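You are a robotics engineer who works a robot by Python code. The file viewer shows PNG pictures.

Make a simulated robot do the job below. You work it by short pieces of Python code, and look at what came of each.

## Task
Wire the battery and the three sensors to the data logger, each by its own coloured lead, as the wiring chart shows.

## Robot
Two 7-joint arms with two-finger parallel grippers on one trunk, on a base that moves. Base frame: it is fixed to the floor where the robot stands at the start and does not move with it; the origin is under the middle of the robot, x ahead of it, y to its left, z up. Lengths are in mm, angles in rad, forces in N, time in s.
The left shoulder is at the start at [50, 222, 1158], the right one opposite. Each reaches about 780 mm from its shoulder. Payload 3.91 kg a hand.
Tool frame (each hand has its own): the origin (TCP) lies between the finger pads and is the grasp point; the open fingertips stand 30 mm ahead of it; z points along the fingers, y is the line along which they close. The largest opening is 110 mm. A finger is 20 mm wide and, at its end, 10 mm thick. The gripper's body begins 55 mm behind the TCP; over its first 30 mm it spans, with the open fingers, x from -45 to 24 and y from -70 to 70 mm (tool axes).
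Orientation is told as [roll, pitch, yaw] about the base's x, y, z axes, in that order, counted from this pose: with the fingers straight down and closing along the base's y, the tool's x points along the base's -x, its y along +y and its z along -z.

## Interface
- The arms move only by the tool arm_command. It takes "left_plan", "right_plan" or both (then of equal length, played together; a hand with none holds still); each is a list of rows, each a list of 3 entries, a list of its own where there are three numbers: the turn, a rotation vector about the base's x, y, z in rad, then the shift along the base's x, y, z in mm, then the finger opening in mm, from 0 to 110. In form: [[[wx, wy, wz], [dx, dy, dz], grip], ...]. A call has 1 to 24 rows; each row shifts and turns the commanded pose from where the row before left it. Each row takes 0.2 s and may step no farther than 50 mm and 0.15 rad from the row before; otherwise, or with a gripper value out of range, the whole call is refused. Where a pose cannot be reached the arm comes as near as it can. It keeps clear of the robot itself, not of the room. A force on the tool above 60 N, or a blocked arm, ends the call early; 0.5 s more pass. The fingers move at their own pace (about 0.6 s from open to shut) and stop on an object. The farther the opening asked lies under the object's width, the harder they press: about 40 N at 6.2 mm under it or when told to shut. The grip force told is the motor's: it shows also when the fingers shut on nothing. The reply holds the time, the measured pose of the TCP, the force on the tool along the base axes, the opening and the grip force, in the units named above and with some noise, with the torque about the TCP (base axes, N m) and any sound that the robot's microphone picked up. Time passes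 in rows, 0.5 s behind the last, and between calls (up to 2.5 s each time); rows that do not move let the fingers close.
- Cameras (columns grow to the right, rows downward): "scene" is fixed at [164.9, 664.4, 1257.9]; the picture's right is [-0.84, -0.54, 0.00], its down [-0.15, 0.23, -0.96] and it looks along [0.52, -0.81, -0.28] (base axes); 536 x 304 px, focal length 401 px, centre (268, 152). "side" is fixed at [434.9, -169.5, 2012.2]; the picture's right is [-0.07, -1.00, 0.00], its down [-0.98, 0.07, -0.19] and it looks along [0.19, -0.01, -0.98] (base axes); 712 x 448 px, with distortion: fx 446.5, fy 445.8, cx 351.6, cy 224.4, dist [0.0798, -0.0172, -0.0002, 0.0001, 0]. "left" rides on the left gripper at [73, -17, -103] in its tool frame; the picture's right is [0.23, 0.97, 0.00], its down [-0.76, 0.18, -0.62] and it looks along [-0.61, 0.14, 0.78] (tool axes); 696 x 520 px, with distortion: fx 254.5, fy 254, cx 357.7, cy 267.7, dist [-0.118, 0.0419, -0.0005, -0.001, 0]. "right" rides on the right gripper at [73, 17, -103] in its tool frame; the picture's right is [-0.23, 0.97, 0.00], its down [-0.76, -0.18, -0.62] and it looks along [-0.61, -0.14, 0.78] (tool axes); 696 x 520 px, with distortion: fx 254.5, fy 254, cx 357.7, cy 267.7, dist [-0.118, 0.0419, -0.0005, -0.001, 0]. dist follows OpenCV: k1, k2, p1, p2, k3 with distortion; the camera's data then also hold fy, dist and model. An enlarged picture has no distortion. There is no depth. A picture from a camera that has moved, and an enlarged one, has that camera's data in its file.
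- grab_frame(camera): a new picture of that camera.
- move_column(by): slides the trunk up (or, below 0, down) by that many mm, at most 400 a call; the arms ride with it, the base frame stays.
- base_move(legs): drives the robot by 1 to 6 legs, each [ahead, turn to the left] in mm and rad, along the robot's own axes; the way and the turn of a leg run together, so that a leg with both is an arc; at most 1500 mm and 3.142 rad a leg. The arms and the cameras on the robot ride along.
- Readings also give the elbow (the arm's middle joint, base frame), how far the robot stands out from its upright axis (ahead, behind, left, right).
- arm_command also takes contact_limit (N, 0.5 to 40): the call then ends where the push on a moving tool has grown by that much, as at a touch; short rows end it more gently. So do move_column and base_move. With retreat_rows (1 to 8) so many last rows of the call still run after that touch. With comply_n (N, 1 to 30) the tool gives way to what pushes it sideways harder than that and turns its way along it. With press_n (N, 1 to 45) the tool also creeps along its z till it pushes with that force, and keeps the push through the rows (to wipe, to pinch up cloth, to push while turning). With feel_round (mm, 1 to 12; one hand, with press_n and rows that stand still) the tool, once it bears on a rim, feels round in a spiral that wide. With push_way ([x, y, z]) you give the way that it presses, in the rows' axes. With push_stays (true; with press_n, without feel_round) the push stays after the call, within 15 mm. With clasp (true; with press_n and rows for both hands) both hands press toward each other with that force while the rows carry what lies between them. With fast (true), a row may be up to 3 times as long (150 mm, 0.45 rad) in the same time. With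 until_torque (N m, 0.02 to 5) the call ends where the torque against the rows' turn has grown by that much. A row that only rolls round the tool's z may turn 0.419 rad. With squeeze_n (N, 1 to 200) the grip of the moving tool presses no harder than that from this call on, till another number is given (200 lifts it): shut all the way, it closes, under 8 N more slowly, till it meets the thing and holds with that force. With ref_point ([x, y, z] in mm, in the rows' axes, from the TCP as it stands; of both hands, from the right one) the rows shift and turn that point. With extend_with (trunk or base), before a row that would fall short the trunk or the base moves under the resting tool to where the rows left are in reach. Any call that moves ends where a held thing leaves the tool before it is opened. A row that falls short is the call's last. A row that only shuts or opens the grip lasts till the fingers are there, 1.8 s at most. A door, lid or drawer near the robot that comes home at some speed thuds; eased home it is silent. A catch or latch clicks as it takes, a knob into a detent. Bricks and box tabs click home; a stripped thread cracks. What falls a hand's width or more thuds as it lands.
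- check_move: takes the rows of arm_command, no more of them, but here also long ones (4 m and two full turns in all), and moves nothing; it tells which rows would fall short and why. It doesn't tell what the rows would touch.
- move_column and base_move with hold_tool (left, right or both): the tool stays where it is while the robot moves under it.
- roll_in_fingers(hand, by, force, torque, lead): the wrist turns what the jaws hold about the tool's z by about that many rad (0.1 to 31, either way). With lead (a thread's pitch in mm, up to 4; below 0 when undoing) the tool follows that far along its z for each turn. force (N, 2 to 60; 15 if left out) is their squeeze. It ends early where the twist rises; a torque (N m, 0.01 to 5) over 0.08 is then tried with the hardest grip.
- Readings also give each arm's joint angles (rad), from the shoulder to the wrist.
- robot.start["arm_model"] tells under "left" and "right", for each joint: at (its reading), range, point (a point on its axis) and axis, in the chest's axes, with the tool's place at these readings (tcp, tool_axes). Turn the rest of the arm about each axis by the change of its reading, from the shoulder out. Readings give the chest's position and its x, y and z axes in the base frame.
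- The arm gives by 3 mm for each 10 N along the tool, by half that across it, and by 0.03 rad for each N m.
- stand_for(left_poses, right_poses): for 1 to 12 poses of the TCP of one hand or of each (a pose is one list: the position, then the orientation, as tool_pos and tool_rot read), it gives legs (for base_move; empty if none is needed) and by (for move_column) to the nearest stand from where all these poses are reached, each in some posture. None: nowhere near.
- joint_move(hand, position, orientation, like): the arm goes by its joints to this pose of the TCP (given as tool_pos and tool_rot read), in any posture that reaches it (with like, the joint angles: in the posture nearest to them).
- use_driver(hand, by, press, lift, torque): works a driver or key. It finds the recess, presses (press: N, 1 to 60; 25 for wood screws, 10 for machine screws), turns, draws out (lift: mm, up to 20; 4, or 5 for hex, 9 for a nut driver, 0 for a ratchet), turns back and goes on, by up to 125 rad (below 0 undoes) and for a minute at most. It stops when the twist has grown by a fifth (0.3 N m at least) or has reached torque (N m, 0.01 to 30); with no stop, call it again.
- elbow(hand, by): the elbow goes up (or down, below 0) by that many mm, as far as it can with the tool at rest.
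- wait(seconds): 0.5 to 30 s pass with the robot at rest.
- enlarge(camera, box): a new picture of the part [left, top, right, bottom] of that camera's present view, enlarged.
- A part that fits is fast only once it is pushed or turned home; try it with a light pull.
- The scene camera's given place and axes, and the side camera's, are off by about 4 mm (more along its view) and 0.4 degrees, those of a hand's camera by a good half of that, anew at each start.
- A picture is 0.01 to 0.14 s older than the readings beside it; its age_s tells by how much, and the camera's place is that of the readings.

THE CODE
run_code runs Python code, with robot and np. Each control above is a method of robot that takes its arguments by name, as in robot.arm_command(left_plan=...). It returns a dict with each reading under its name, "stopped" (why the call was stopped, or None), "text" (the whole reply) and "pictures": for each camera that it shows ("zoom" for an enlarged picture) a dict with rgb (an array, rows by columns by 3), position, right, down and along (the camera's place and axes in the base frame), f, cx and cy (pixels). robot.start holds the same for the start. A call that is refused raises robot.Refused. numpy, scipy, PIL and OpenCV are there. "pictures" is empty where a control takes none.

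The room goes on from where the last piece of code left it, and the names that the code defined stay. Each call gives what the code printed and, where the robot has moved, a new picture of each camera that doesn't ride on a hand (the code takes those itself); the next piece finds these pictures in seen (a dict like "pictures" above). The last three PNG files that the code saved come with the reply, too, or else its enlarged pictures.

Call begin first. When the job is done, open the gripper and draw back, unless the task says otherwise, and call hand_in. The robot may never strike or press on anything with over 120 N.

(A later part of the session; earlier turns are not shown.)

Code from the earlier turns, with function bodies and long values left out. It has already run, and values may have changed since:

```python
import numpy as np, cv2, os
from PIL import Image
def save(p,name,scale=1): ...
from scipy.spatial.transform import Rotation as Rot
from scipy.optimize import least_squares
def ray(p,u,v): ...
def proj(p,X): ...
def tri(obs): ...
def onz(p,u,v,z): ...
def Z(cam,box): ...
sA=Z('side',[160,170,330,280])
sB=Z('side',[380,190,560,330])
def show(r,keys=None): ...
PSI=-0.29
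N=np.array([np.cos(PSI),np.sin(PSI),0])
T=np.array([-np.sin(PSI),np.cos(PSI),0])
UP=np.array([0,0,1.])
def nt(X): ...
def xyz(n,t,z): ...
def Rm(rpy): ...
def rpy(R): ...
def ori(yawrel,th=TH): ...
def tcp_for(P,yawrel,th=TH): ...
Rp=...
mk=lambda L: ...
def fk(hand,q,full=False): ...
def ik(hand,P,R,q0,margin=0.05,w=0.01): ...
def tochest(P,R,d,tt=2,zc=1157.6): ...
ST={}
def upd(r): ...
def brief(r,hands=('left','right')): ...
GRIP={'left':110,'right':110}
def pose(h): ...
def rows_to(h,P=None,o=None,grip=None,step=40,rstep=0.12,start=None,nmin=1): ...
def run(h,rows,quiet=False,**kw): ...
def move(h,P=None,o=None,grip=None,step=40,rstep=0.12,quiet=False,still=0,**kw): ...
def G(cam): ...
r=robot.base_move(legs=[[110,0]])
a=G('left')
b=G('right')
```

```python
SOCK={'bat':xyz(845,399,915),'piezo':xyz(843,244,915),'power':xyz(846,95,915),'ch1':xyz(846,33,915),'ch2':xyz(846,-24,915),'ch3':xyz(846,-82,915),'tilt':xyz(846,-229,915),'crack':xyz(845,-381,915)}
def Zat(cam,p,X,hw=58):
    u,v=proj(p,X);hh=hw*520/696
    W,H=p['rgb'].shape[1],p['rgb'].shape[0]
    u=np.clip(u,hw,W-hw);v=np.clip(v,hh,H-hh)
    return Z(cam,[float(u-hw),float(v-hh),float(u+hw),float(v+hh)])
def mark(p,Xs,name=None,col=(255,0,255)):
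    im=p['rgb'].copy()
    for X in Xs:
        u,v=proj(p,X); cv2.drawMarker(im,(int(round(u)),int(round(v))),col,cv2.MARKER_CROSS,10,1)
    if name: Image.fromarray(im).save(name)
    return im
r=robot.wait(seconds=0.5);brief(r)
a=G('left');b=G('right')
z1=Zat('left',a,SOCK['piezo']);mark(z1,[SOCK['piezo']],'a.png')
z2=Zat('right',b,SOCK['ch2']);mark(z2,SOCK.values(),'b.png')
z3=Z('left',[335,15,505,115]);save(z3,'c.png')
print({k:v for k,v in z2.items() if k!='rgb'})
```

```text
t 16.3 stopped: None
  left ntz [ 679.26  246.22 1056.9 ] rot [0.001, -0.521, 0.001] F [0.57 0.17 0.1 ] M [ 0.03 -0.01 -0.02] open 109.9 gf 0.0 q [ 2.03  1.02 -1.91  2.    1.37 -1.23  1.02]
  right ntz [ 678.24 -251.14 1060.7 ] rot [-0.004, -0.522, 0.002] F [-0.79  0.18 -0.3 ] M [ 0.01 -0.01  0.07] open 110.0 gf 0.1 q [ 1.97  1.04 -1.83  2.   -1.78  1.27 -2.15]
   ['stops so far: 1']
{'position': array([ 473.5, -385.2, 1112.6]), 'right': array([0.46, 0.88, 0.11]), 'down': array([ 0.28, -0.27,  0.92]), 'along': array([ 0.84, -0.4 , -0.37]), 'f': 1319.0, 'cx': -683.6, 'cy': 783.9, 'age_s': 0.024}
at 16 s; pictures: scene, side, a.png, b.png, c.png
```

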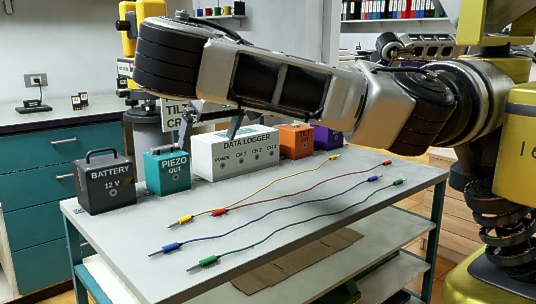

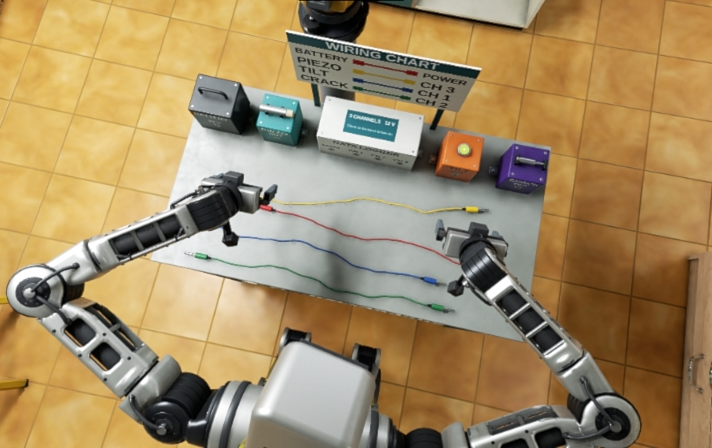

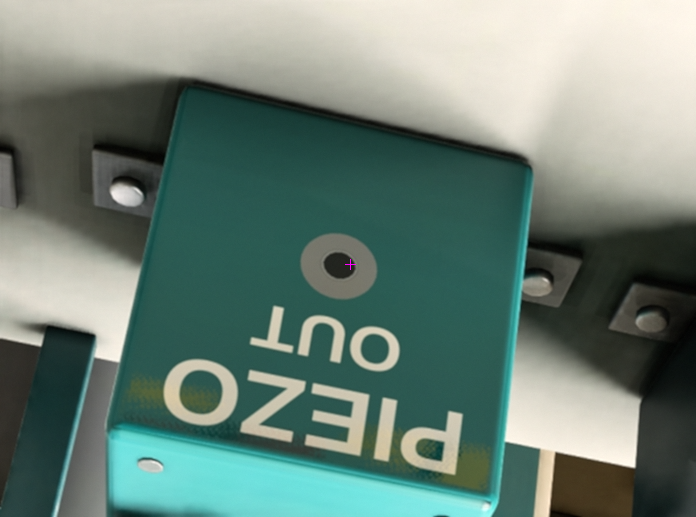

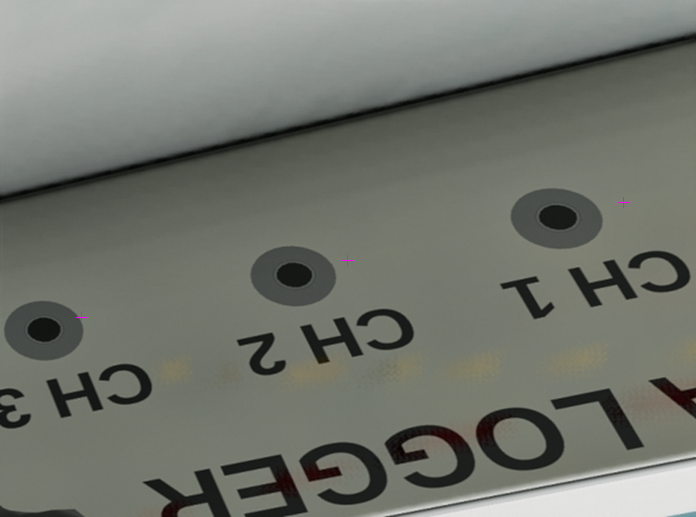

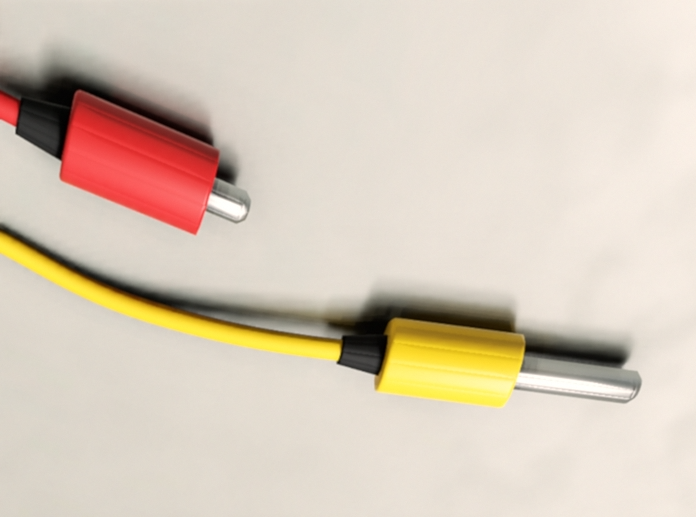

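```python
def rectify(p,X0,ex,ey,half=28,res=0.2):
    s=np.arange(-half,half+1e-6,res);A,B=np.meshgrid(s,s)
    P=X0+A.reshape(-1,1)*ex+B.reshape(-1,1)*ey
    uv=proj(p,P).reshape(len(s),len(s),2).astype(np.float32)
    return cv2.remap(p['rgb'],uv[...,0],uv[...,1],cv2.INTER_LINEAR,borderValue=(255,0,255)),s
def find_sock(p,X0,half=28):
    res=0.2
    im,s=rectify(p,X0,-T,-UP,half,res);g=np.log(im.astype(np.float32).mean(2)+8)
    k=np.arange(-40,41)*res;rr=np.hypot(*np.meshgrid(k,k))
    kd=(rr<=3.2).astype(np.float32);kd/=kd.sum();kr=((rr>=4.9)&(rr<=7.8)).astype(np.float32);kr/=kr.sum()
    md=cv2.filter2D(g,-1,kd);mr=cv2.filter2D(g,-1,kr)
    sr=np.sqrt(np.maximum(cv2.filter2D(g*g,-1,kr)-mr**2,0));sd=np.sqrt(np.maximum(cv2.filter2D(g*g,-1,kd)-md**2,0))
    sc=mr-md-2*sr-sd; sc[:42]=sc[-42:]=-9; sc[:,:42]=sc[:,-42:]=-9
    i,j=np.unravel_index(sc.argmax(),sc.shape)
    sub=g[i-40:i+41,j-40:j+41];w=np.clip((mr[i,j]-sub)/(mr[i,j]-md[i,j]),0,1);w=np.clip((w-0.3)/0.4,0,1)*(rr<5.8)
    A,B=np.meshgrid(k,k);a=s[j]+(w*A).sum()/w.sum();b=s[i]+(w*B).sum()/w.sum()
    X=X0-a*T-b*UP;dia=2*np.sqrt(w.sum()*res*res/np.pi)
    cv2.circle(im,(int(round((a+half)/res)),int(round((b+half)/res))),int(dia/2/res),(255,0,255),1)
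    return proj(p,X),sc[i,j],dia,im
OBS=[]
def look_socks(h,names,thumbs=None):
    p=G(h)
    for nm in names:
        u,v=proj(p,SOCK[nm])
        if not(40<u<656 and 30<v<300): continue
        r=robot.enlarge(camera=h,box=[float(np.clip(u,58,638)-58),float(np.clip(v,43,477)-43),float(np.clip(u,58,638)+58),float(np.clip(v,43,477)+43)])
        z=r['pictures']['zoom']
        uv,sc,dia,im=find_sock(z,SOCK[nm])
        ok=sc>0.25 and 6<dia<10
        if ok: OBS.append((h,nm,{k:v for k,v in z.items() if k!='rgb'},uv))
        if thumbs is not None:
            im=cv2.resize(im,(140,140));cv2.putText(im,f'{h[0]} {nm} {sc:.2f} {dia:.1f}',(2,12),0,0.4,(0,255,0) if ok else (255,0,0),1);thumbs.append(im)
def sheet(th,name,cols=8):
    th=list(th)
    while len(th)%cols: th.append(np.zeros_like(th[0]))
    Image.fromarray(np.vstack([np.hstack(th[i:i+cols]) for i in range(0,len(th),cols)])).save(name)
th=[]
look_socks('left',SOCK,th);look_socks('right',SOCK,th)
r=robot.enlarge(camera='left',box=[0,0,100,80]);print(r.keys())
sheet(th,'a.png')
```

```text
dict_keys(['stopped', 'text', '5.82 times; it has an f, cx and cy of its own', 'pictures'])
at 16 s; pictures: a.png
```

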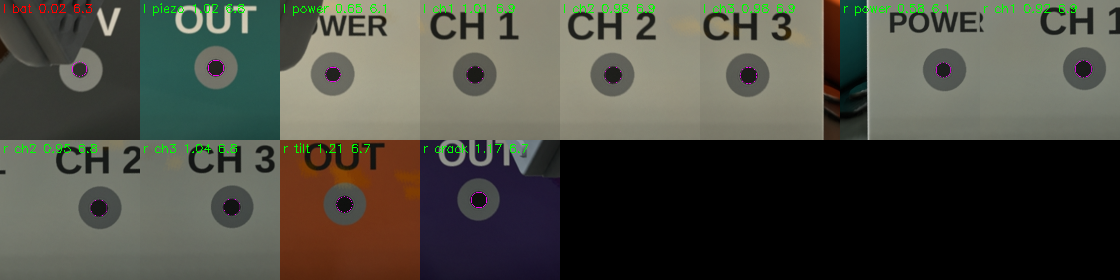

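```python
def reach_ok(h,rows):
    r=robot.check_move(**{h+'_plan':rows[:24]}); return r['text']
d2r=np.radians
th=[]
viewsL=[((740,380,1000),0,25),((740,260,1000),0.5,25),((720,300,1010),-0.5,30),((740,130,1000),0,20),((700,40,1000),0.2,40),((700,150,1000),-0.45,35),((680,300,1000),0.8,30)]
for P,y,t_ in viewsL:
    r=move('left',xyz(*P),ori(y,d2r(t_)),quiet=True,still=2)
    print(nt(ST['left_tool_pos'])-P,np.array(ST['left_tool_rot'])-ori(y,d2r(t_)))
    if r['stopped']: break
    look_socks('left',SOCK,th)
move('left',xyz(600,330,1080),ori(0.5,d2r(20)))
sheet(th,'a.png')
```

```text
[0.68 2.05 1.6 ] [-0.01  0.   -0.  ]
[-0.07 -0.27  3.1 ] [ 0. -0.  0.]
[ 1.01  1.78 -1.3 ] [ 0.   -0.   -0.01]
[-1.29 -1.19 -0.4 ] [0.   0.01 0.01]
[ 0.18  0.41 -0.9 ] [-0.   -0.01 -0.  ]
[ 2.71 -1.25  1.7 ] [ 0.  0. -0.]
[-1.09  1.94  0.  ] [ 0. -0.  0.]
t 29.9 stopped: None
  left ntz [ 598.68  329.14 1078.8 ] rot [-0.003, -0.35, 0.493] F [0.1  0.03 0.4 ] M [0.01 0.04 0.02] open 109.9 gf 0.0 q [ 2.27  1.24 -2.    2.1   1.53 -1.57  1.31]
   ["left joints allow a turn about the tool's z of: [4.189, -1.571]", 'stops so far: 1']
at 30 s; pictures: scene, side, a.png
```

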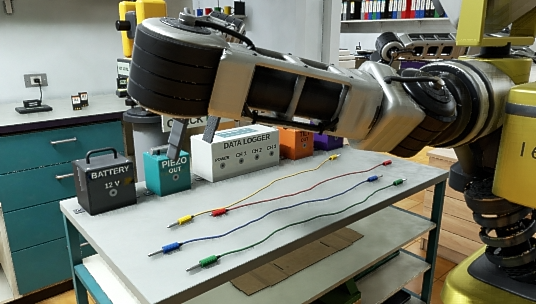

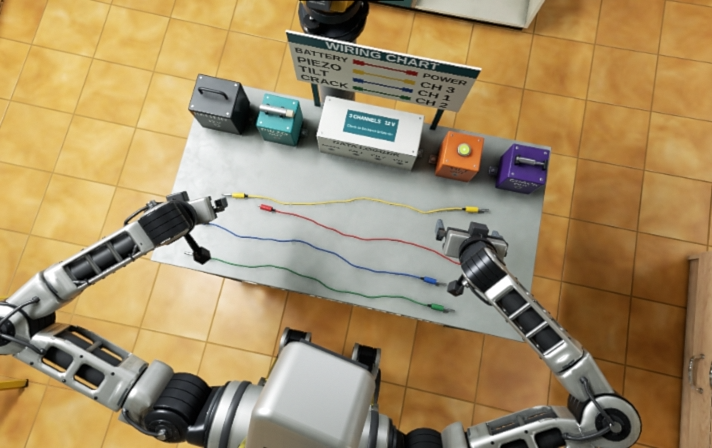

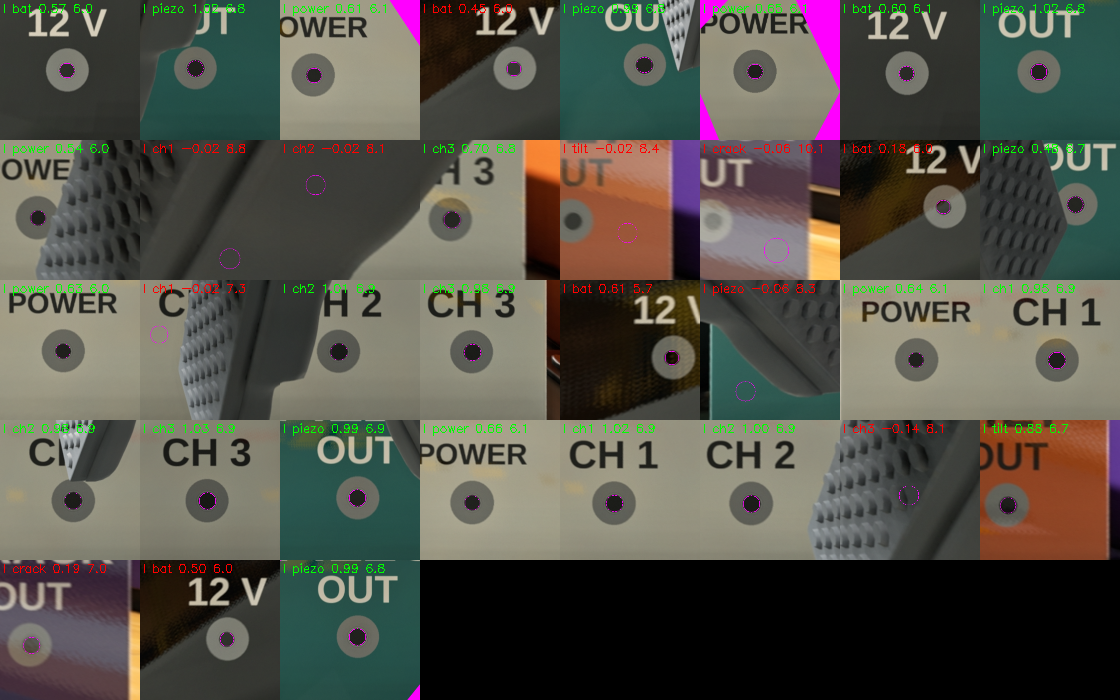

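```python
th=[]
viewsR=[((740,-370,1000),0,25),((740,-260,1000),-0.5,25),((720,-300,1010),0.4,30),((740,-110,1000),0,20),((700,-30,1000),-0.2,40),((700,-130,1000),0.45,35),((680,-300,1000),-0.8,30)]
for P,y,t_ in viewsR:
    r=move('right',xyz(*P),ori(y,d2r(t_)),quiet=True,still=2)
    print(nt(ST['right_tool_pos'])-P,np.array(ST['right_tool_rot'])-ori(y,d2r(t_)))
    if r['stopped']: break
    look_socks('right',SOCK,th)
move('right',xyz(600,-330,1080),ori(-0.5,d2r(20)))
sheet(th,'a.png')
```

```text
[2.9  1.13 0.2 ] [ 0.01  0.   -0.01]
[-2.11 -0.47  0.3 ] [-0.   -0.01  0.  ]
[-2.04 -0.34 -2.  ] [-0.    0.    0.01]
[-0.5  0.8  1.7] [ 0.    0.01 -0.01]
[ 0.96 -1.79  1.7 ] [ 0.   -0.01  0.  ]
[ 2.25  0.5  -4.1 ] [-0.  0. -0.]
[-3.36  0.69  2.6 ] [-0. -0.  0.]
t 43.4 stopped: None
  right ntz [ 600.29 -329.51 1078.9 ] rot [0.0, -0.349, -0.499] F [-0.2   0.67 -0.5 ] M [ 0.01  0.04 -0.02] open 110.0 gf 0.0 q [ 2.26  1.23 -2.01  2.1  -1.61  1.56 -1.83]
   ["right joints allow a turn about the tool's z of: [4.712, -1.047]", 'stops so far: 1']
at 43 s; pictures: scene, side, a.png
```

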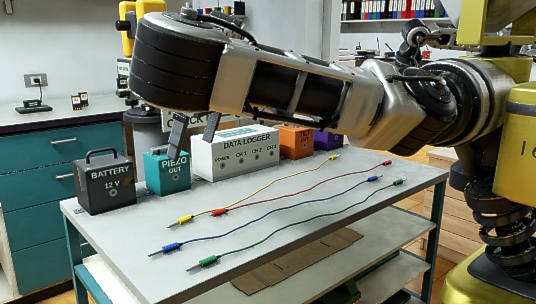

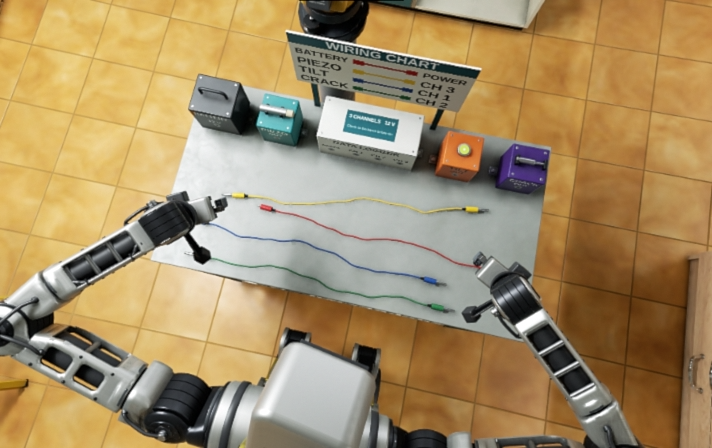

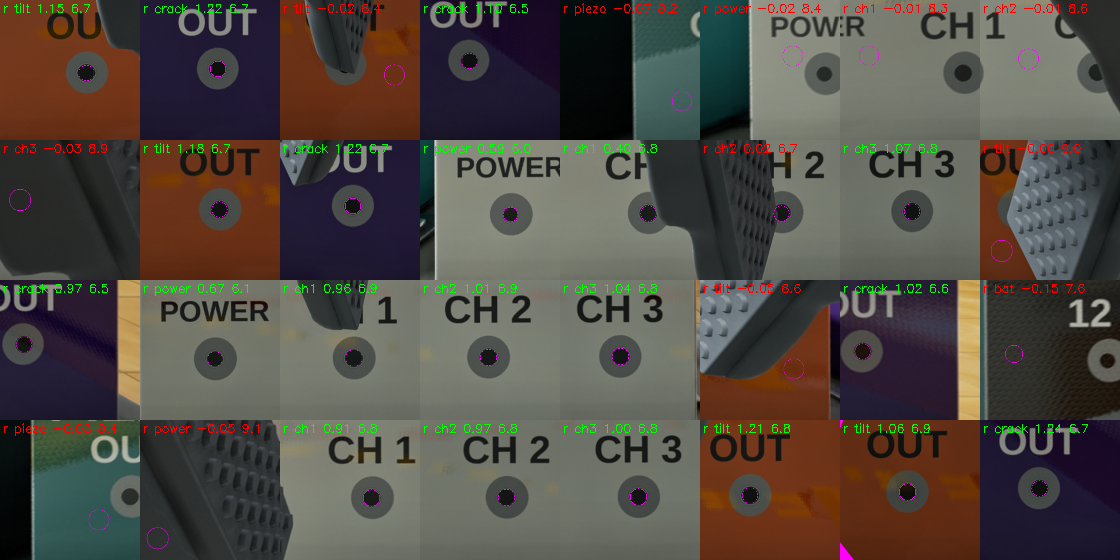

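```python
names=list(SOCK)
CAL={'left':np.zeros(6),'right':np.zeros(6)}
def fix(p,c):
    q=dict(p);R=np.stack([p['right'],p['down'],p['along']],1).astype(float)
    q['position']=np.array(p['position'])+R@c[:3]
    R2=R@Rot.from_rotvec(c[3:]).as_matrix()
    q['right'],q['down'],q['along']=R2.T
    return q
def resid(x,prior=True):
    cal={'left':x[:6],'right':x[6:12]};Sx=x[12:].reshape(-1,3);out=[]
    for h,nm,p,uv in OBS:
        q=fix(p,cal[h]);X=Sx[names.index(nm)]
        dist=(X-q['position'])@q['along']
        out.append((proj(q,X)-uv)/p['f']*dist/0.4)
    out=np.concatenate(out)
    if prior: out=np.r_[out,x[0:3]/2.5,x[3:6]/0.005,x[6:9]/2.5,x[9:12]/0.005]
    return out
x0=np.r_[np.zeros(12),np.concatenate([SOCK[n] for n in names])]
s=least_squares(resid,x0,loss='soft_l1',x_scale=np.r_[[1,1,1,.003,.003,.003]*2,np.ones(24)])
cov=np.linalg.inv(s.jac.T@s.jac);sd=np.sqrt(np.diag(cov))
rr=resid(s.x,False).reshape(-1,2)*0.4
print(len(OBS),'rms mm',np.sqrt((rr**2).mean()),'max',np.abs(rr).max())
print('calL',s.x[:3],s.x[3:6]*1000,sd[:3],sd[3:6]*1000);print('calR',s.x[6:9],s.x[9:12]*1000,sd[6:9],sd[9:12]*1000)
for i,n in enumerate(names): print(n,nt(s.x[12+3*i:15+3*i]),sd[12+3*i:15+3*i])
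CAL={'left':s.x[:6].copy(),'right':s.x[6:12].copy()}
for i,n in enumerate(names): SOCK[n]=s.x[12+3*i:15+3*i].copy()
```

```text
54 rms mm 0.5782397156273045 max 2.9240875197936558
calL [ 1.07 -0.24  1.99] [-2.37  1.03 -2.21] [0.68 1.14 0.65] [2.14 1.52 1.15]
calR [ 0.7   2.57 -3.77] [ 7.93 -4.4  -0.41] [0.68 1.4  0.58] [3.07 1.56 0.92]
bat [860.08 404.   904.42] [5.87 0.71 4.09]
piezo [858.29 243.97 905.21] [0.58 0.49 1.2 ]
power [858.4   98.72 905.25] [0.46 0.47 1.07]
ch1 [858.54  33.69 905.2 ] [0.54 0.49 1.08]
ch2 [858.68 -24.44 905.41] [0.49 0.5  1.07]
ch3 [858.51 -82.46 905.59] [0.5  0.5  1.07]
tilt [ 859.84 -226.94  905.89] [0.5  0.51 1.18]
crack [ 859.73 -387.2   906.49] [0.69 0.74 1.29]
at 43 s; pictures: none, as the robot has not moved
```

```python
def GF(h): return fix(G(h),CAL[h]) if h in CAL else G(h)
def ZF(h,X,hw=58,p=None):
    p=p or GF(h); z=Zat(h,p,X,hw); return fix(z,CAL[h]) if h in CAL else z
Yr=onz(sB,365,63,874);print(nt(Yr))
move('right',xyz(730,-290,1010),ori(0,d2r(10)),still=2)
v1=ZF('right',Yr+N*8);save(v1,'a.png')
move('right',xyz(740,-280,1040),ori(-1.3,d2r(15)),still=2)
v2=ZF('right',Yr+N*8);save(v2,'b.png');b=GF('right');save(b,'r.png')
```

```text
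[ 786.75 -286.49  874.  ]
t 45.0 stopped: None
  right ntz [ 728.04 -291.8  1011.1 ] rot [-0.004, -0.169, -0.005] F [0.48 0.14 0.6 ] M [0.02 0.03 0.  ] open 110.0 gf 0.1 q [ 1.94  0.82 -1.99  1.46 -1.41  1.31 -2.55]
   ["right joints allow a turn about the tool's z of: [5.585, -0.349]", 'stops so far: 1']
t 47.6 stopped: None
  right ntz [ 742.01 -280.22 1039.  ] rot [0.008, -0.268, -1.302] F [0.81 0.45 0.  ] M [ 0.03 -0.02 -0.01] open 110.0 gf 0.1 q [ 2.    0.59 -2.09  1.3  -1.41  1.5  -1.23]
   ["right joints allow a turn about the tool's z of: [4.189, -1.745]", 'stops so far: 1']
at 48 s; pictures: scene, side, a.png, b.png, r.png
```

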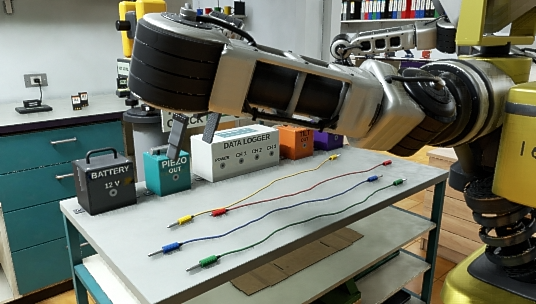

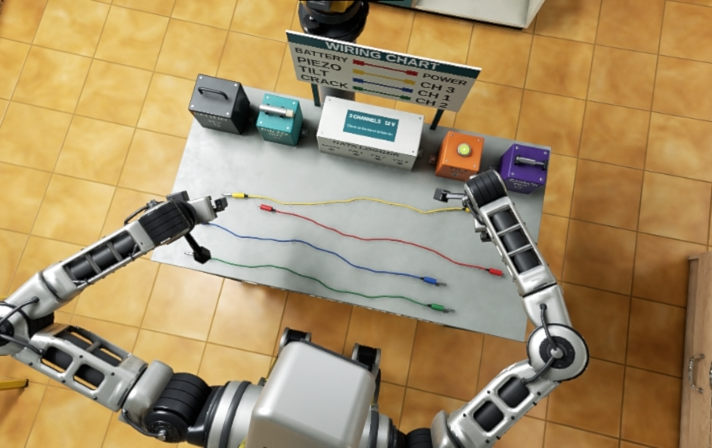

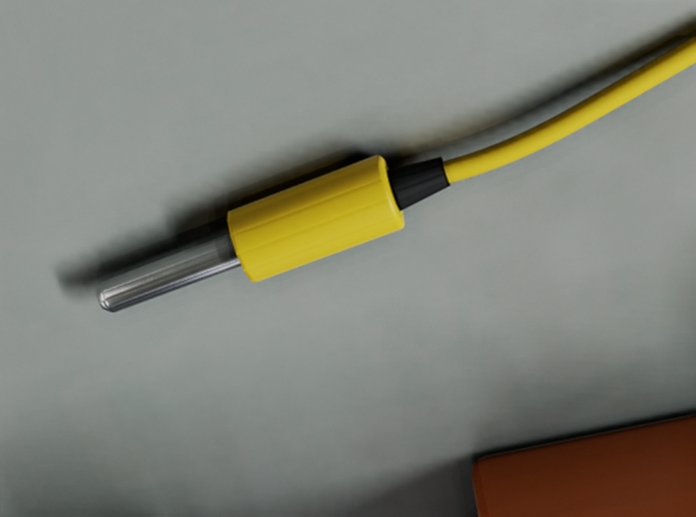

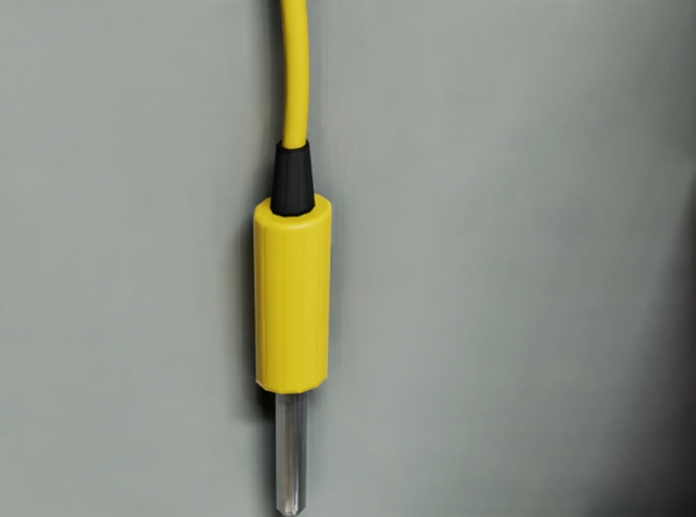

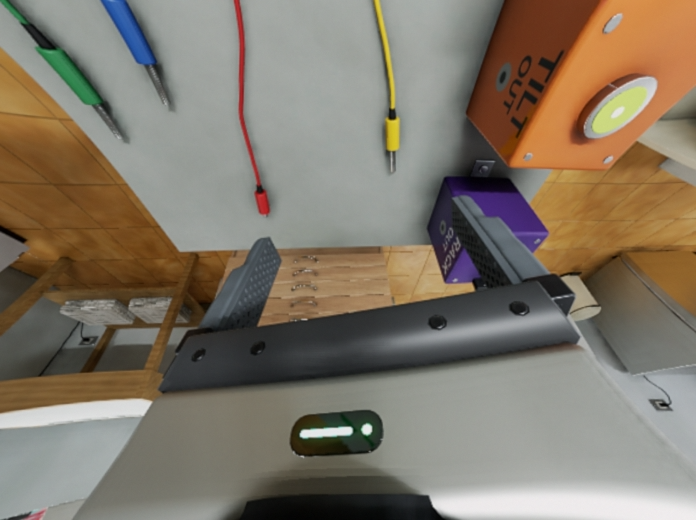

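```python
def cmask(rgb,col):
    hsv=cv2.cvtColor(cv2.GaussianBlur(rgb,(3,3),0),cv2.COLOR_RGB2HSV);H,Sa,V=[hsv[...,i].astype(int) for i in range(3)]
    if col=='y': m=(H>=19)&(H<=36)&(Sa>110)&(V>55)
    if col=='r': m=((H<=7)|(H>=170))&(Sa>110)&(V>40)
    if col=='b': m=(H>=100)&(H<=120)&(Sa>110)&(V>40)
    if col=='g': m=(H>=58)&(H<=82)&(Sa>85)&(V>28)
    return m.astype(np.uint8)
def body_contour(p,col,X,k=None):
    m=cmask(p['rgb'],col)
    dist=(X-p['position'])@p['along'];k=k or int(7*p['f']/dist)|1
    m=cv2.morphologyEx(m,cv2.MORPH_CLOSE,np.ones((3,3),np.uint8))
    mo=cv2.morphologyEx(m,cv2.MORPH_OPEN,cv2.getStructuringElement(cv2.MORPH_ELLIPSE,(k,k)))
    n,lab,st,cen=cv2.connectedComponentsWithStats(mo)
    uv=proj(p,X);i=1+np.argmin(np.linalg.norm(cen[1:]-uv,axis=1))
    n2,lab2=cv2.connectedComponents(m);sel=cv2.dilate((lab==i).astype(np.uint8),np.ones((k//2|1,k//2|1),np.uint8))&(lab2==np.bincount(lab2[lab==i]).argmax())
    c=max(cv2.findContours(sel.astype(np.uint8),cv2.RETR_EXTERNAL,cv2.CHAIN_APPROX_NONE)[0],key=len)
    return cv2.convexHull(c)[:,0].astype(float)
def axis_of(yaw,pit): return np.cos(pit)*(np.cos(yaw)*N+np.sin(yaw)*T)+np.sin(pit)*UP
def cyl_pts(c,a,r,l0,l1,n=48):
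    e1=np.cross(a,UP);e1/=np.linalg.norm(e1);e2=np.cross(a,e1);t=np.linspace(0,2*np.pi,n,endpoint=False)
    ring=r*(np.outer(np.cos(t),e1)+np.outer(np.sin(t),e2))
    return np.vstack([c+a*l0+ring,c+a*l1+ring])
DIRS=np.stack([np.cos(np.linspace(0,2*np.pi,72,endpoint=False)),np.sin(np.linspace(0,2*np.pi,72,endpoint=False))],1)
def fit_body(views,c0,yaw0,free=(0,1,2,3),r=7.,L=30.,pit=0.):
    x0=np.r_[c0,yaw0,pit,r,L];free=list(free)
    def f(y):
        x=x0.copy();x[free]=y;P=cyl_pts(x[:3],axis_of(x[3],x[4]),x[5],-x[6]/2,x[6]/2);o=[]
        for p,h in views:
            dist=(x[:3]-p['position'])@p['along']
            o.append(((proj(p,P)@DIRS.T).max(0)-(h@DIRS.T).max(0)-0.5)*dist/p['f'])
        return np.concatenate(o)
    s=least_squares(f,x0[free],loss='soft_l1',f_scale=0.3);x=x0.copy();x[free]=s.x
    return x,np.sqrt((f(s.x)**2).mean())
def draw_plug(p,c,a,name=None,r=7,L=30,pin=25,pr=3,im=None):
    im=p['rgb'].copy() if im is None else im
    for P in (cyl_pts(c,a,r,-L/2,L/2),cyl_pts(c,a,pr,L/2,L/2+pin)):
        cv2.polylines(im,[(cv2.convexHull(proj(p,P).astype(np.float32))*16).astype(np.int32)],True,(255,0,255),1,cv2.LINE_AA,4)
    if name: Image.fromarray(im).save(name)
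    return im
c0=tri([(v1,316,218),(v2,292,293)]);print(nt(c0[0]),c0[1]);c0=c0[0]
vs=[(v,body_contour(v,'y',c0)) for v in (v1,v2)]
x,e=fit_body(vs,c0,-1.3,free=range(7));print(nt(x[:3]),x[3:],e)
draw_plug(v1,x[:3],axis_of(x[3],x[4]),'a.png',x[5],x[6]);draw_plug(v2,x[:3],axis_of(x[3],x[4]),'b.png',x[5],x[6]);
```

```text
[ 786.66 -290.84  871.09] [1.3, 1.3]
[ 786.39 -291.49  872.13] [-1.45  0.08  7.   27.62] 1.2351060342120166
at 48 s; pictures: a.png, b.png
```

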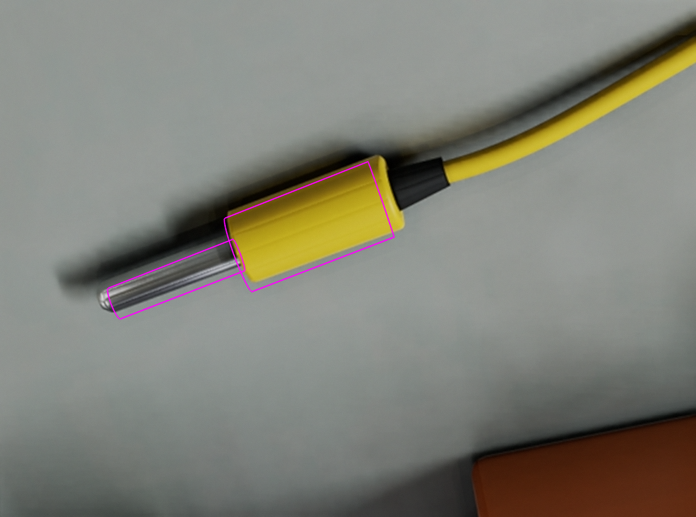

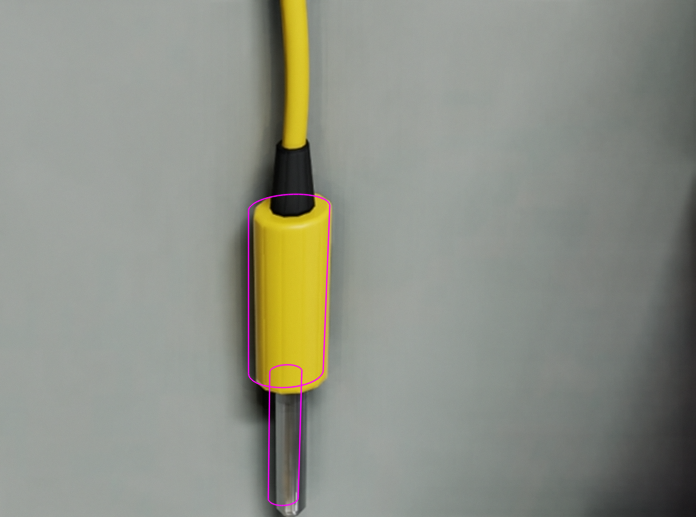

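```python
PL={'yR':[xyz(786.5,-291,871),-1.42],'rR':[xyz(640,-374,871),-1.6],'bR':[xyz(584,-219,871),-1.6],'gR':[xyz(523,-248,871),-1.6]}
for k,(u,v),yw in [('yL',(327,104),1.75),('rL',(438,154),1.5),('bL',(171,208),1.5),('gL',(177,350),1.6)]:
    PL[k]=[onz(sA,u,v,874)+N*0-T*4,yw]
print({k:nt(v[0]) for k,v in PL.items()})
POBS=[]
def look_plugs(h,keys,th=None,store=True):
    p=GF(h);out={}
    for k in keys:
        X,yw=PL[k];u,v=proj(p,X)
        dist=(X-p['position'])@p['along']
        if dist<50 or not(60<u<636 and 25<v<275): continue
        hw=max(58,42*p['f']/dist)
        zr=Zat(h,p,X,hw);z=fix(zr,CAL[h])
        try:
            hc=body_contour(z,k[0],X)
            x,e=fit_body([(z,hc)],X,yw,free=(0,1,3))
        except Exception as ex: print(k,ex);continue
        ok=e<0.5 and np.linalg.norm(x[:3]-X)<25
        if ok:
            out[k]=(x,e)
            if store: POBS.append((h,k,{a:b for a,b in zr.items() if a!='rgb'},proj(z,x[:3]),hc))
        if th is not None:
            im=draw_plug(z,x[:3],axis_of(x[3],x[4]),pin=8 if k[0]=='r' else 27);im=cv2.resize(im,(232,173));cv2.putText(im,f'{k} {e:.2f}',(2,14),0,0.5,(0,255,0) if ok else (255,0,0),1);th.append(im)
        print('  ',k,nt(x[:3]),round(x[3],3),round(e,2))
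    return out
th=[]
for P,y,t_ in [((740,-280,1040),-1.3,15),((640,-260,960),-1.57,15),((560,-240,960),-1.57,20),((540,-240,960),-2.4,10),((580,-260,980),0,0),((660,-330,960),-0.3,10),((720,-330,1020),-2.3,5),((760,-290,1010),-0.5,5)]:
    r=move('right',xyz(*P),ori(y,d2r(t_)),quiet=True,still=2,grip=110)
    print(P,nt(ST['right_tool_pos'])-P)
    if r['stopped']: break
    look_plugs('right',['yR','rR','bR','gR'],th)
    look_socks('right',['ch3','tilt','crack'])
sheet(th,'a.png',5)
```

```text
{'yR': array([ 786.5, -291. ,  871. ]), 'rR': array([ 640., -374.,  871.]), 'bR': array([ 584., -219.,  871.]), 'gR': array([ 523., -248.,  871.]), 'yL': array([692.25, 310.98, 874.  ]), 'rL': array([675.75, 232.85, 874.  ]), 'bL': array([604.72, 389.97, 874.  ]), 'gL': array([518.07, 360.89, 874.  ])}
(740, -280, 1040) [-0.63  1.29 -1.  ]
   yR [ 788.4  -292.51  871.  ] -1.403 0.69
   rR [ 641.74 -376.92  871.  ] -1.661 1.06
   bR [ 585.08 -221.24  871.  ] -1.684 1.09
   gR [ 523.98 -250.37  871.  ] -1.695 1.2
(640, -260, 960) [-1.39  2.46 -0.9 ]
   yR [ 785.67 -292.29  871.  ] -1.364 1.09
   rR [ 639.52 -377.34  871.  ] -1.639 1.67
   bR [ 583.17 -221.03  871.  ] -1.633 0.76
   gR [ 521.93 -250.04  871.  ] -1.617 0.64
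(560, -240, 960) [ 2.27 -3.38  2.2 ]
   rR [ 637.56 -376.16  871.  ] -1.575 1.67
   bR [ 581.03 -221.03  871.  ] -1.599 1.22
   gR [ 520.23 -250.28  871.  ] -1.596 1.15
(540, -240, 960) [-0.85  1.72 -0.1 ]
   rR [ 636.5  -375.83  871.  ] -1.648 1.18
   bR [ 580.31 -221.06  871.  ] -1.591 0.64
   gR [ 519.83 -249.82  871.  ] -1.574 0.58
(580, -260, 980) [ 1.48 -1.23  1.3 ]
rR attempt to get argmin of an empty sequence
   bR [ 583.51 -218.35  871.  ] -1.629 0.52
   gR [ 522.52 -247.46  871.  ] -1.58 0.56
(660, -330, 960) [-0.44  0.86 -0.4 ]
   yR [ 784.24 -291.74  871.  ] -1.41 0.51
   rR [ 640.03 -375.18  871.  ] -1.615 0.53
(720, -330, 1020) [-0.82  0.39  1.6 ]
   yR [ 785.87 -293.31  871.  ] -1.398 0.46
   rR [ 640.19 -377.14  871.  ] -1.634 0.41
   bR [ 582.88 -222.49  871.  ] -1.596 0.55
   gR [ 522.5  -251.42  871.  ] -1.567 0.57
(760, -290, 1010) [ 0.28 -0.74 -1.5 ]
   yR [ 788.39 -292.23  871.  ] -1.421 0.38
   rR [ 642.34 -376.46  871.  ] -1.642 0.56
at 66 s; pictures: scene, side, a.png
```

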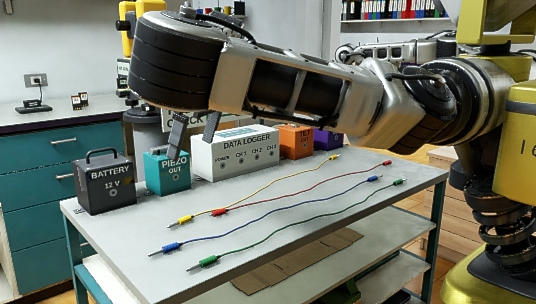

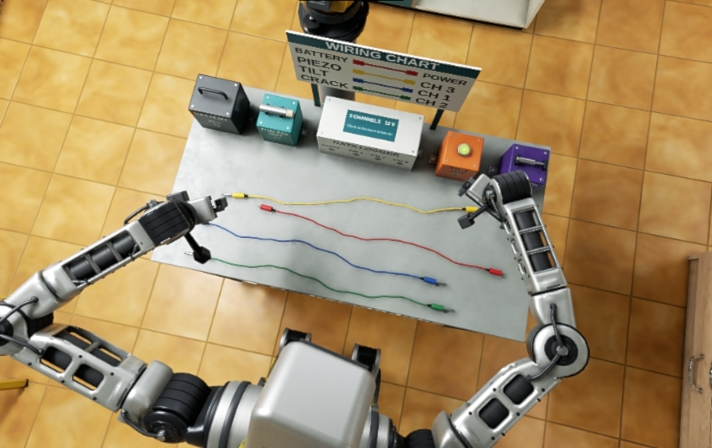

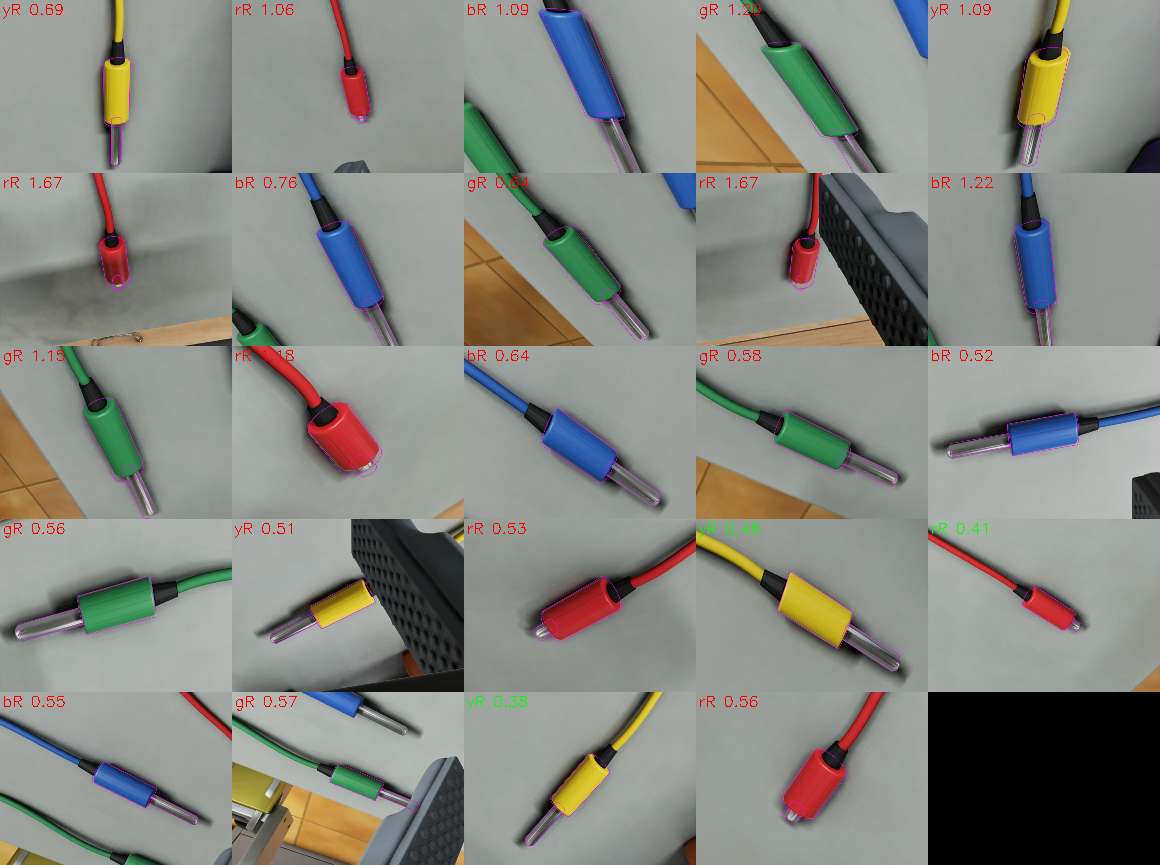

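```python
POBS=[]
def look_plugs(h,keys,th=None,store=True,emax=1.4,verbose=False):
    p=GF(h);out={}
    for k in keys:
        X,yw=PL[k];u,v=proj(p,X)
        dist=(X-p['position'])@p['along']
        if dist<50 or not(60<u<636 and 25<v<275): continue
        hw=max(58,42*p['f']/dist)
        zr=Zat(h,p,X,hw);z=fix(zr,CAL[h])
        try:
            hc=body_contour(z,k[0],X)
            x,e=fit_body([(z,hc)],X,yw,free=(0,1,3),r=6.8,L=29)
        except Exception as ex: continue
        edge=hc[:,0].min()<2 or hc[:,1].min()<2 or hc[:,0].max()>z['rgb'].shape[1]-3 or hc[:,1].max()>z['rgb'].shape[0]-3
        ok=e<emax and np.linalg.norm(x[:3]-X)<25 and not edge
        if ok:
            out[k]=(x,e)
            if store: POBS.append((h,k,{a:b for a,b in zr.items() if a!='rgb'},proj(z,x[:3]),hc))
        if th is not None:
            im=draw_plug(z,x[:3],axis_of(x[3],x[4]),pin=8 if k[0]=='r' else 27);im=cv2.resize(im,(174,130));cv2.putText(im,f'{len(POBS)-1} {k} {e:.2f}',(2,14),0,0.5,(0,255,0) if ok else (255,0,0),1);th.append(im)
        if verbose: print('  ',k,nt(x[:3]),round(x[3],3),round(e,2))
    return out
for k in PL: PL[k][0][2]=869
th=[]
for P,y,t_ in [((760,-290,1010),-0.5,5),((740,-280,1040),-1.3,15),((720,-330,1020),-2.3,5),((640,-290,950),-1.57,10),((540,-240,950),-2.4,10),((560,-250,940),-1.57,15),((580,-260,980),0,0),((670,-350,950),-0.3,10)]:
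    r=move('right',xyz(*P),ori(y,d2r(t_)),quiet=True,still=2,grip=110)
    if r['stopped']: break
    look_plugs('right',['yR','rR','bR','gR'],th)
move('right',xyz(600,-330,1080),ori(-0.5,d2r(20)))
for P,y,t_ in [((700,290,980),0.2,5),((690,290,950),1.57,15),((640,330,970),2.2,5),((560,380,950),1.57,15),((540,380,960),2.1,10),((580,370,960),0.0,0),((600,330,1000),0.7,5),((660,230,950),1.2,15)]:
    r=move('left',xyz(*P),ori(y,d2r(t_)),quiet=True,still=2,grip=110)
    print(P,nt(ST['left_tool_pos'])-P)
    if r['stopped']: break
    o=look_plugs('left',['yL','rL','bL','gL'],th)
    for k in o: PL[k][0]=o[k][0][:3].copy()
    look_socks('left',['bat','piezo','power'])
move('left',xyz(600,330,1080),ori(0.5,d2r(20)))
sheet(th,'a.png',7)
```

```text
t 83.3 stopped: None
  right ntz [ 601.03 -332.   1078.8 ] rot [0.001, -0.346, -0.501] F [ 0.13  0.25 -0.1 ] M [0.01 0.02 0.02] open 110.0 gf 0.1 q [ 2.24  1.23 -1.98  2.09 -1.61  1.57 -1.83]
   ["right joints allow a turn about the tool's z of: [4.712, -1.047]", 'stops so far: 1']
(700, 290, 980) [ 2.03 -1.19 -1.5 ]
(690, 290, 950) [-1.59  3.19  1.7 ]
(640, 330, 970) [ 1.16 -2.27  0.  ]
(560, 380, 950) [-0.49  1.73 -0.2 ]
(540, 380, 960) [ 0.07 -0.63 -0.6 ]
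(580, 370, 960) [-0.21  0.05 -0.2 ]
(600, 330, 1000) [0.77 1.22 1.7 ]
(660, 230, 950) [ 1.43 -2.04 -3.8 ]
t 101.8 stopped: None
  left ntz [ 600.    330.68 1082.  ] rot [0.001, -0.348, 0.497] F [ 0.34 -0.11 -0.1 ] M [0.01 0.01 0.02] open 109.9 gf 0.0 q [ 2.28  1.24 -2.    2.09  1.54 -1.58  1.3 ]
   ["left joints allow a turn about the tool's z of: [4.189, -1.571]", 'stops so far: 1']
at 102 s; pictures: scene, side, a.png
```

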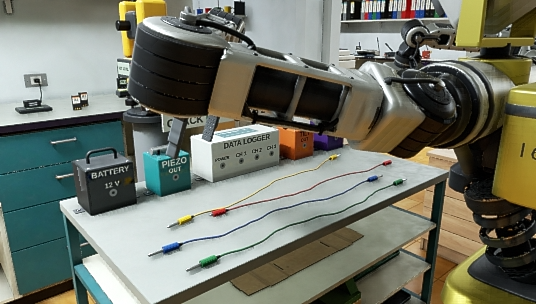

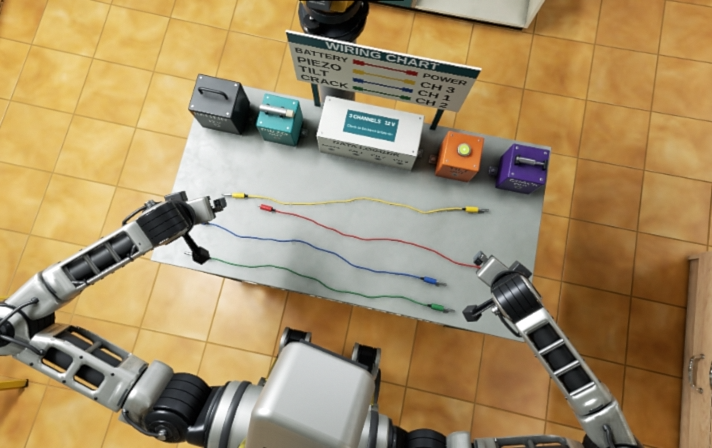

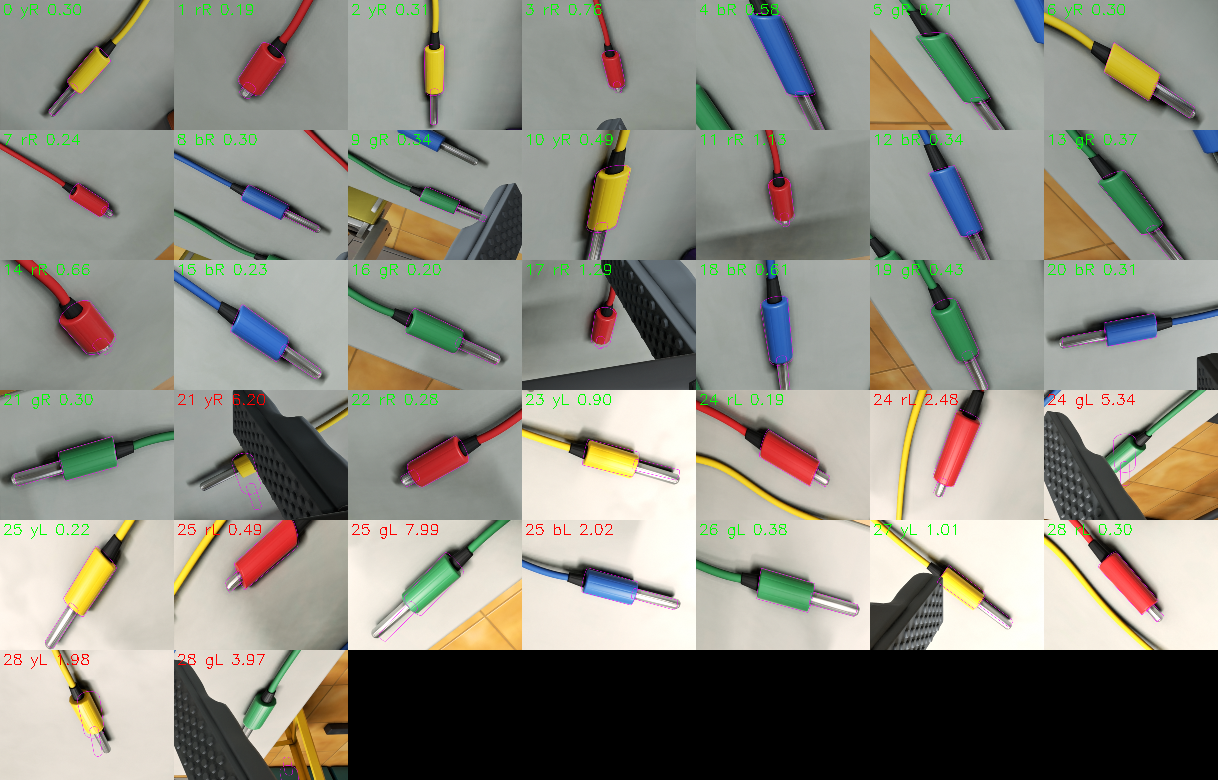

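```python
def BA(skip=()):
    global CAL
    pk=sorted(set(o[1] for o in POBS))
    def res(x,prior=True):
        cal={'left':x[:6],'right':x[6:12]};Sx=x[12:36].reshape(-1,3);zp=x[36];Px=x[37:].reshape(-1,3);out=[]
        for h,nm,p,uv in OBS:
            q=fix(p,cal[h]);X=Sx[names.index(nm)];dist=(X-q['position'])@q['along']
            out.append((proj(q,X)-uv)/p['f']*dist/np.hypot(0.3,0.0012*dist))
        for i,(h,nm,p,uv,hc) in enumerate(POBS):
            if i in skip: continue
            q=fix(p,cal[h]);X=Px[pk.index(nm)];dist=(X-q['position'])@q['along']
            out.append((proj(q,X)-uv)/p['f']*dist/np.hypot(0.4,0.0012*dist))
        out=np.concatenate(out)
        if prior: out=np.r_[out,x[0:3]/2.5,x[3:6]/0.005,x[6:9]/2.5,x[9:12]/0.005,(Px[:,2]-zp)/0.4]
        return out
    x0=np.r_[CAL['left'],CAL['right'],np.concatenate([SOCK[n] for n in names]),869,np.concatenate([PL[k][0] for k in pk])]
    s=least_squares(res,x0,loss='soft_l1',x_scale=np.r_[[1,1,1,.003,.003,.003]*2,np.ones(len(x0)-12)])
    sd=np.sqrt(np.diag(np.linalg.inv(s.jac.T@s.jac)));rr=res(s.x,False).reshape(-1,2)
    print('rms sigma socks',np.sqrt((rr[:len(OBS)]**2).mean()),'plugs',np.sqrt((rr[len(OBS):]**2).mean()));print(np.linalg.norm(rr[len(OBS):],axis=1).round(1))
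    print('calL',s.x[:3],s.x[3:6]*1000,sd[:3],sd[3:6]*1000);print('calR',s.x[6:9],s.x[9:12]*1000,sd[6:9],sd[9:12]*1000)
    CAL={'left':s.x[:6].copy(),'right':s.x[6:12].copy()}
    for i,n in enumerate(names): SOCK[n]=s.x[12+3*i:15+3*i].copy();print(n,nt(SOCK[n]),sd[12+3*i:15+3*i])
    print('zp',s.x[36],sd[36])
    for i,k in enumerate(pk): PL[k][0]=s.x[37+3*i:40+3*i].copy();print(k,nt(PL[k][0]))
    return s.x[36]
ZP=BA(skip=(4,11,17,23,27))
```

```text
rms sigma socks 1.512238215528807 plugs 1.4974448178302815
[3.1 1.  2.2 0.8 2.3 0.3 1.6 1.3 1.6 3.7 3.4 3.4 1.8 1.4 1.6 2.5 3.  1.5 0.9 0.7 3.4 0.  0.  2.1]
calL [ 1.02 -3.02  3.31] [ 1.16  1.12 -2.64] [0.61 0.91 0.54] [2.36 1.65 1.33]
calR [-0.13 -1.49 -3.03] [ 7.91 -5.58  1.38] [0.37 0.8  0.53] [2.12 1.26 0.95]
bat [857.81 403.19 901.75] [6.32 0.73 4.36]
piezo [857.63 243.33 901.25] [0.54 0.4  0.77]
power [857.79  98.21 901.45] [0.42 0.34 0.67]
ch1 [858.07  33.19 901.41] [0.58 0.33 0.71]
ch2 [858.12 -25.   901.6 ] [0.49 0.34 0.7 ]
ch3 [857.91 -83.   901.72] [0.48 0.35 0.7 ]
tilt [ 859.41 -227.26  901.69] [0.4  0.32 0.78]
crack [ 858.66 -387.67  901.91] [0.34 0.42 0.89]
zp 865.7252875439756 1.0326168905161706
bR [ 582.28 -219.09  865.84]
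gL [517.55 362.25 865.73]
gR [ 521.32 -248.25  865.67]
rL [674.64 233.41 865.79]
rR [ 639.52 -374.87  865.7 ]
yL [694.39 309.79 865.73]
yR [ 785.98 -291.64  865.63]
at 102 s; pictures: none, as the robot has not moved
```

```python
TH=d2r(15)
def ori(yawrel,th=None): return [0,-(TH if th is None else th),PSI+yawrel]
move('right',xyz(715,-330,915),ori(-1.45),grip=30,still=2)
r=run('right',[[[0,0,0],[0,0,-1.5],30]]*24,contact_limit=2.5)
r=robot.wait(seconds=0.5);brief(r,['right'])
z=Z('scene',[320,120,400,180]);save(z,'a.png')
save(G('right'),'r.png')
```

```text
t 104.0 stopped: None
  right ntz [ 714.46 -327.78  915.8 ] rot [-0.001, -0.261, -1.452] F [-0.12  0.07 -0.1 ] M [-0.01 -0.04  0.  ] open 30.3 gf 0.2 q [ 1.76  0.73 -2.09  1.38 -1.59  1.35 -1.05]
   ["right joints allow a turn about the tool's z of: [4.014, -1.92]", 'stops so far: 1']
t 108.4 stopped: stopped in row 20 (right hand): the force on the tool changed by as much as was asked; the commanded pose now lies on the row's line, as far along as the tool got
  right ntz [ 715.33 -326.48  891.2 ] rot [-0.001, -0.261, -1.45] F [ 0.31 -0.33  0.4 ] M [ 0.01 -0.03 -0.04] open 30.3 gf 0.1 q [ 1.71  0.72 -2.09  1.36 -1.61  1.3  -1.04]
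   ["right joints allow a turn about the tool's z of: [4.014, -1.92]", 'stops so far: 1', "stopped in row 20 (right hand): the force on the tool changed by as much as was asked; the commanded pose now lies on the row's line, as far along as the tool got"]
t 108.9 stopped: None
  right ntz [ 715.36 -326.58  891.2 ] rot [-0.001, -0.261, -1.45] F [0.  0.  0.2] M [-0.01  0.03  0.  ] open 30.3 gf 0.0 q [ 1.71  0.72 -2.09  1.36 -1.61  1.3  -1.04]
   ['stops so far: 1']
at 109 s; pictures: scene, side, a.png, r.png
```

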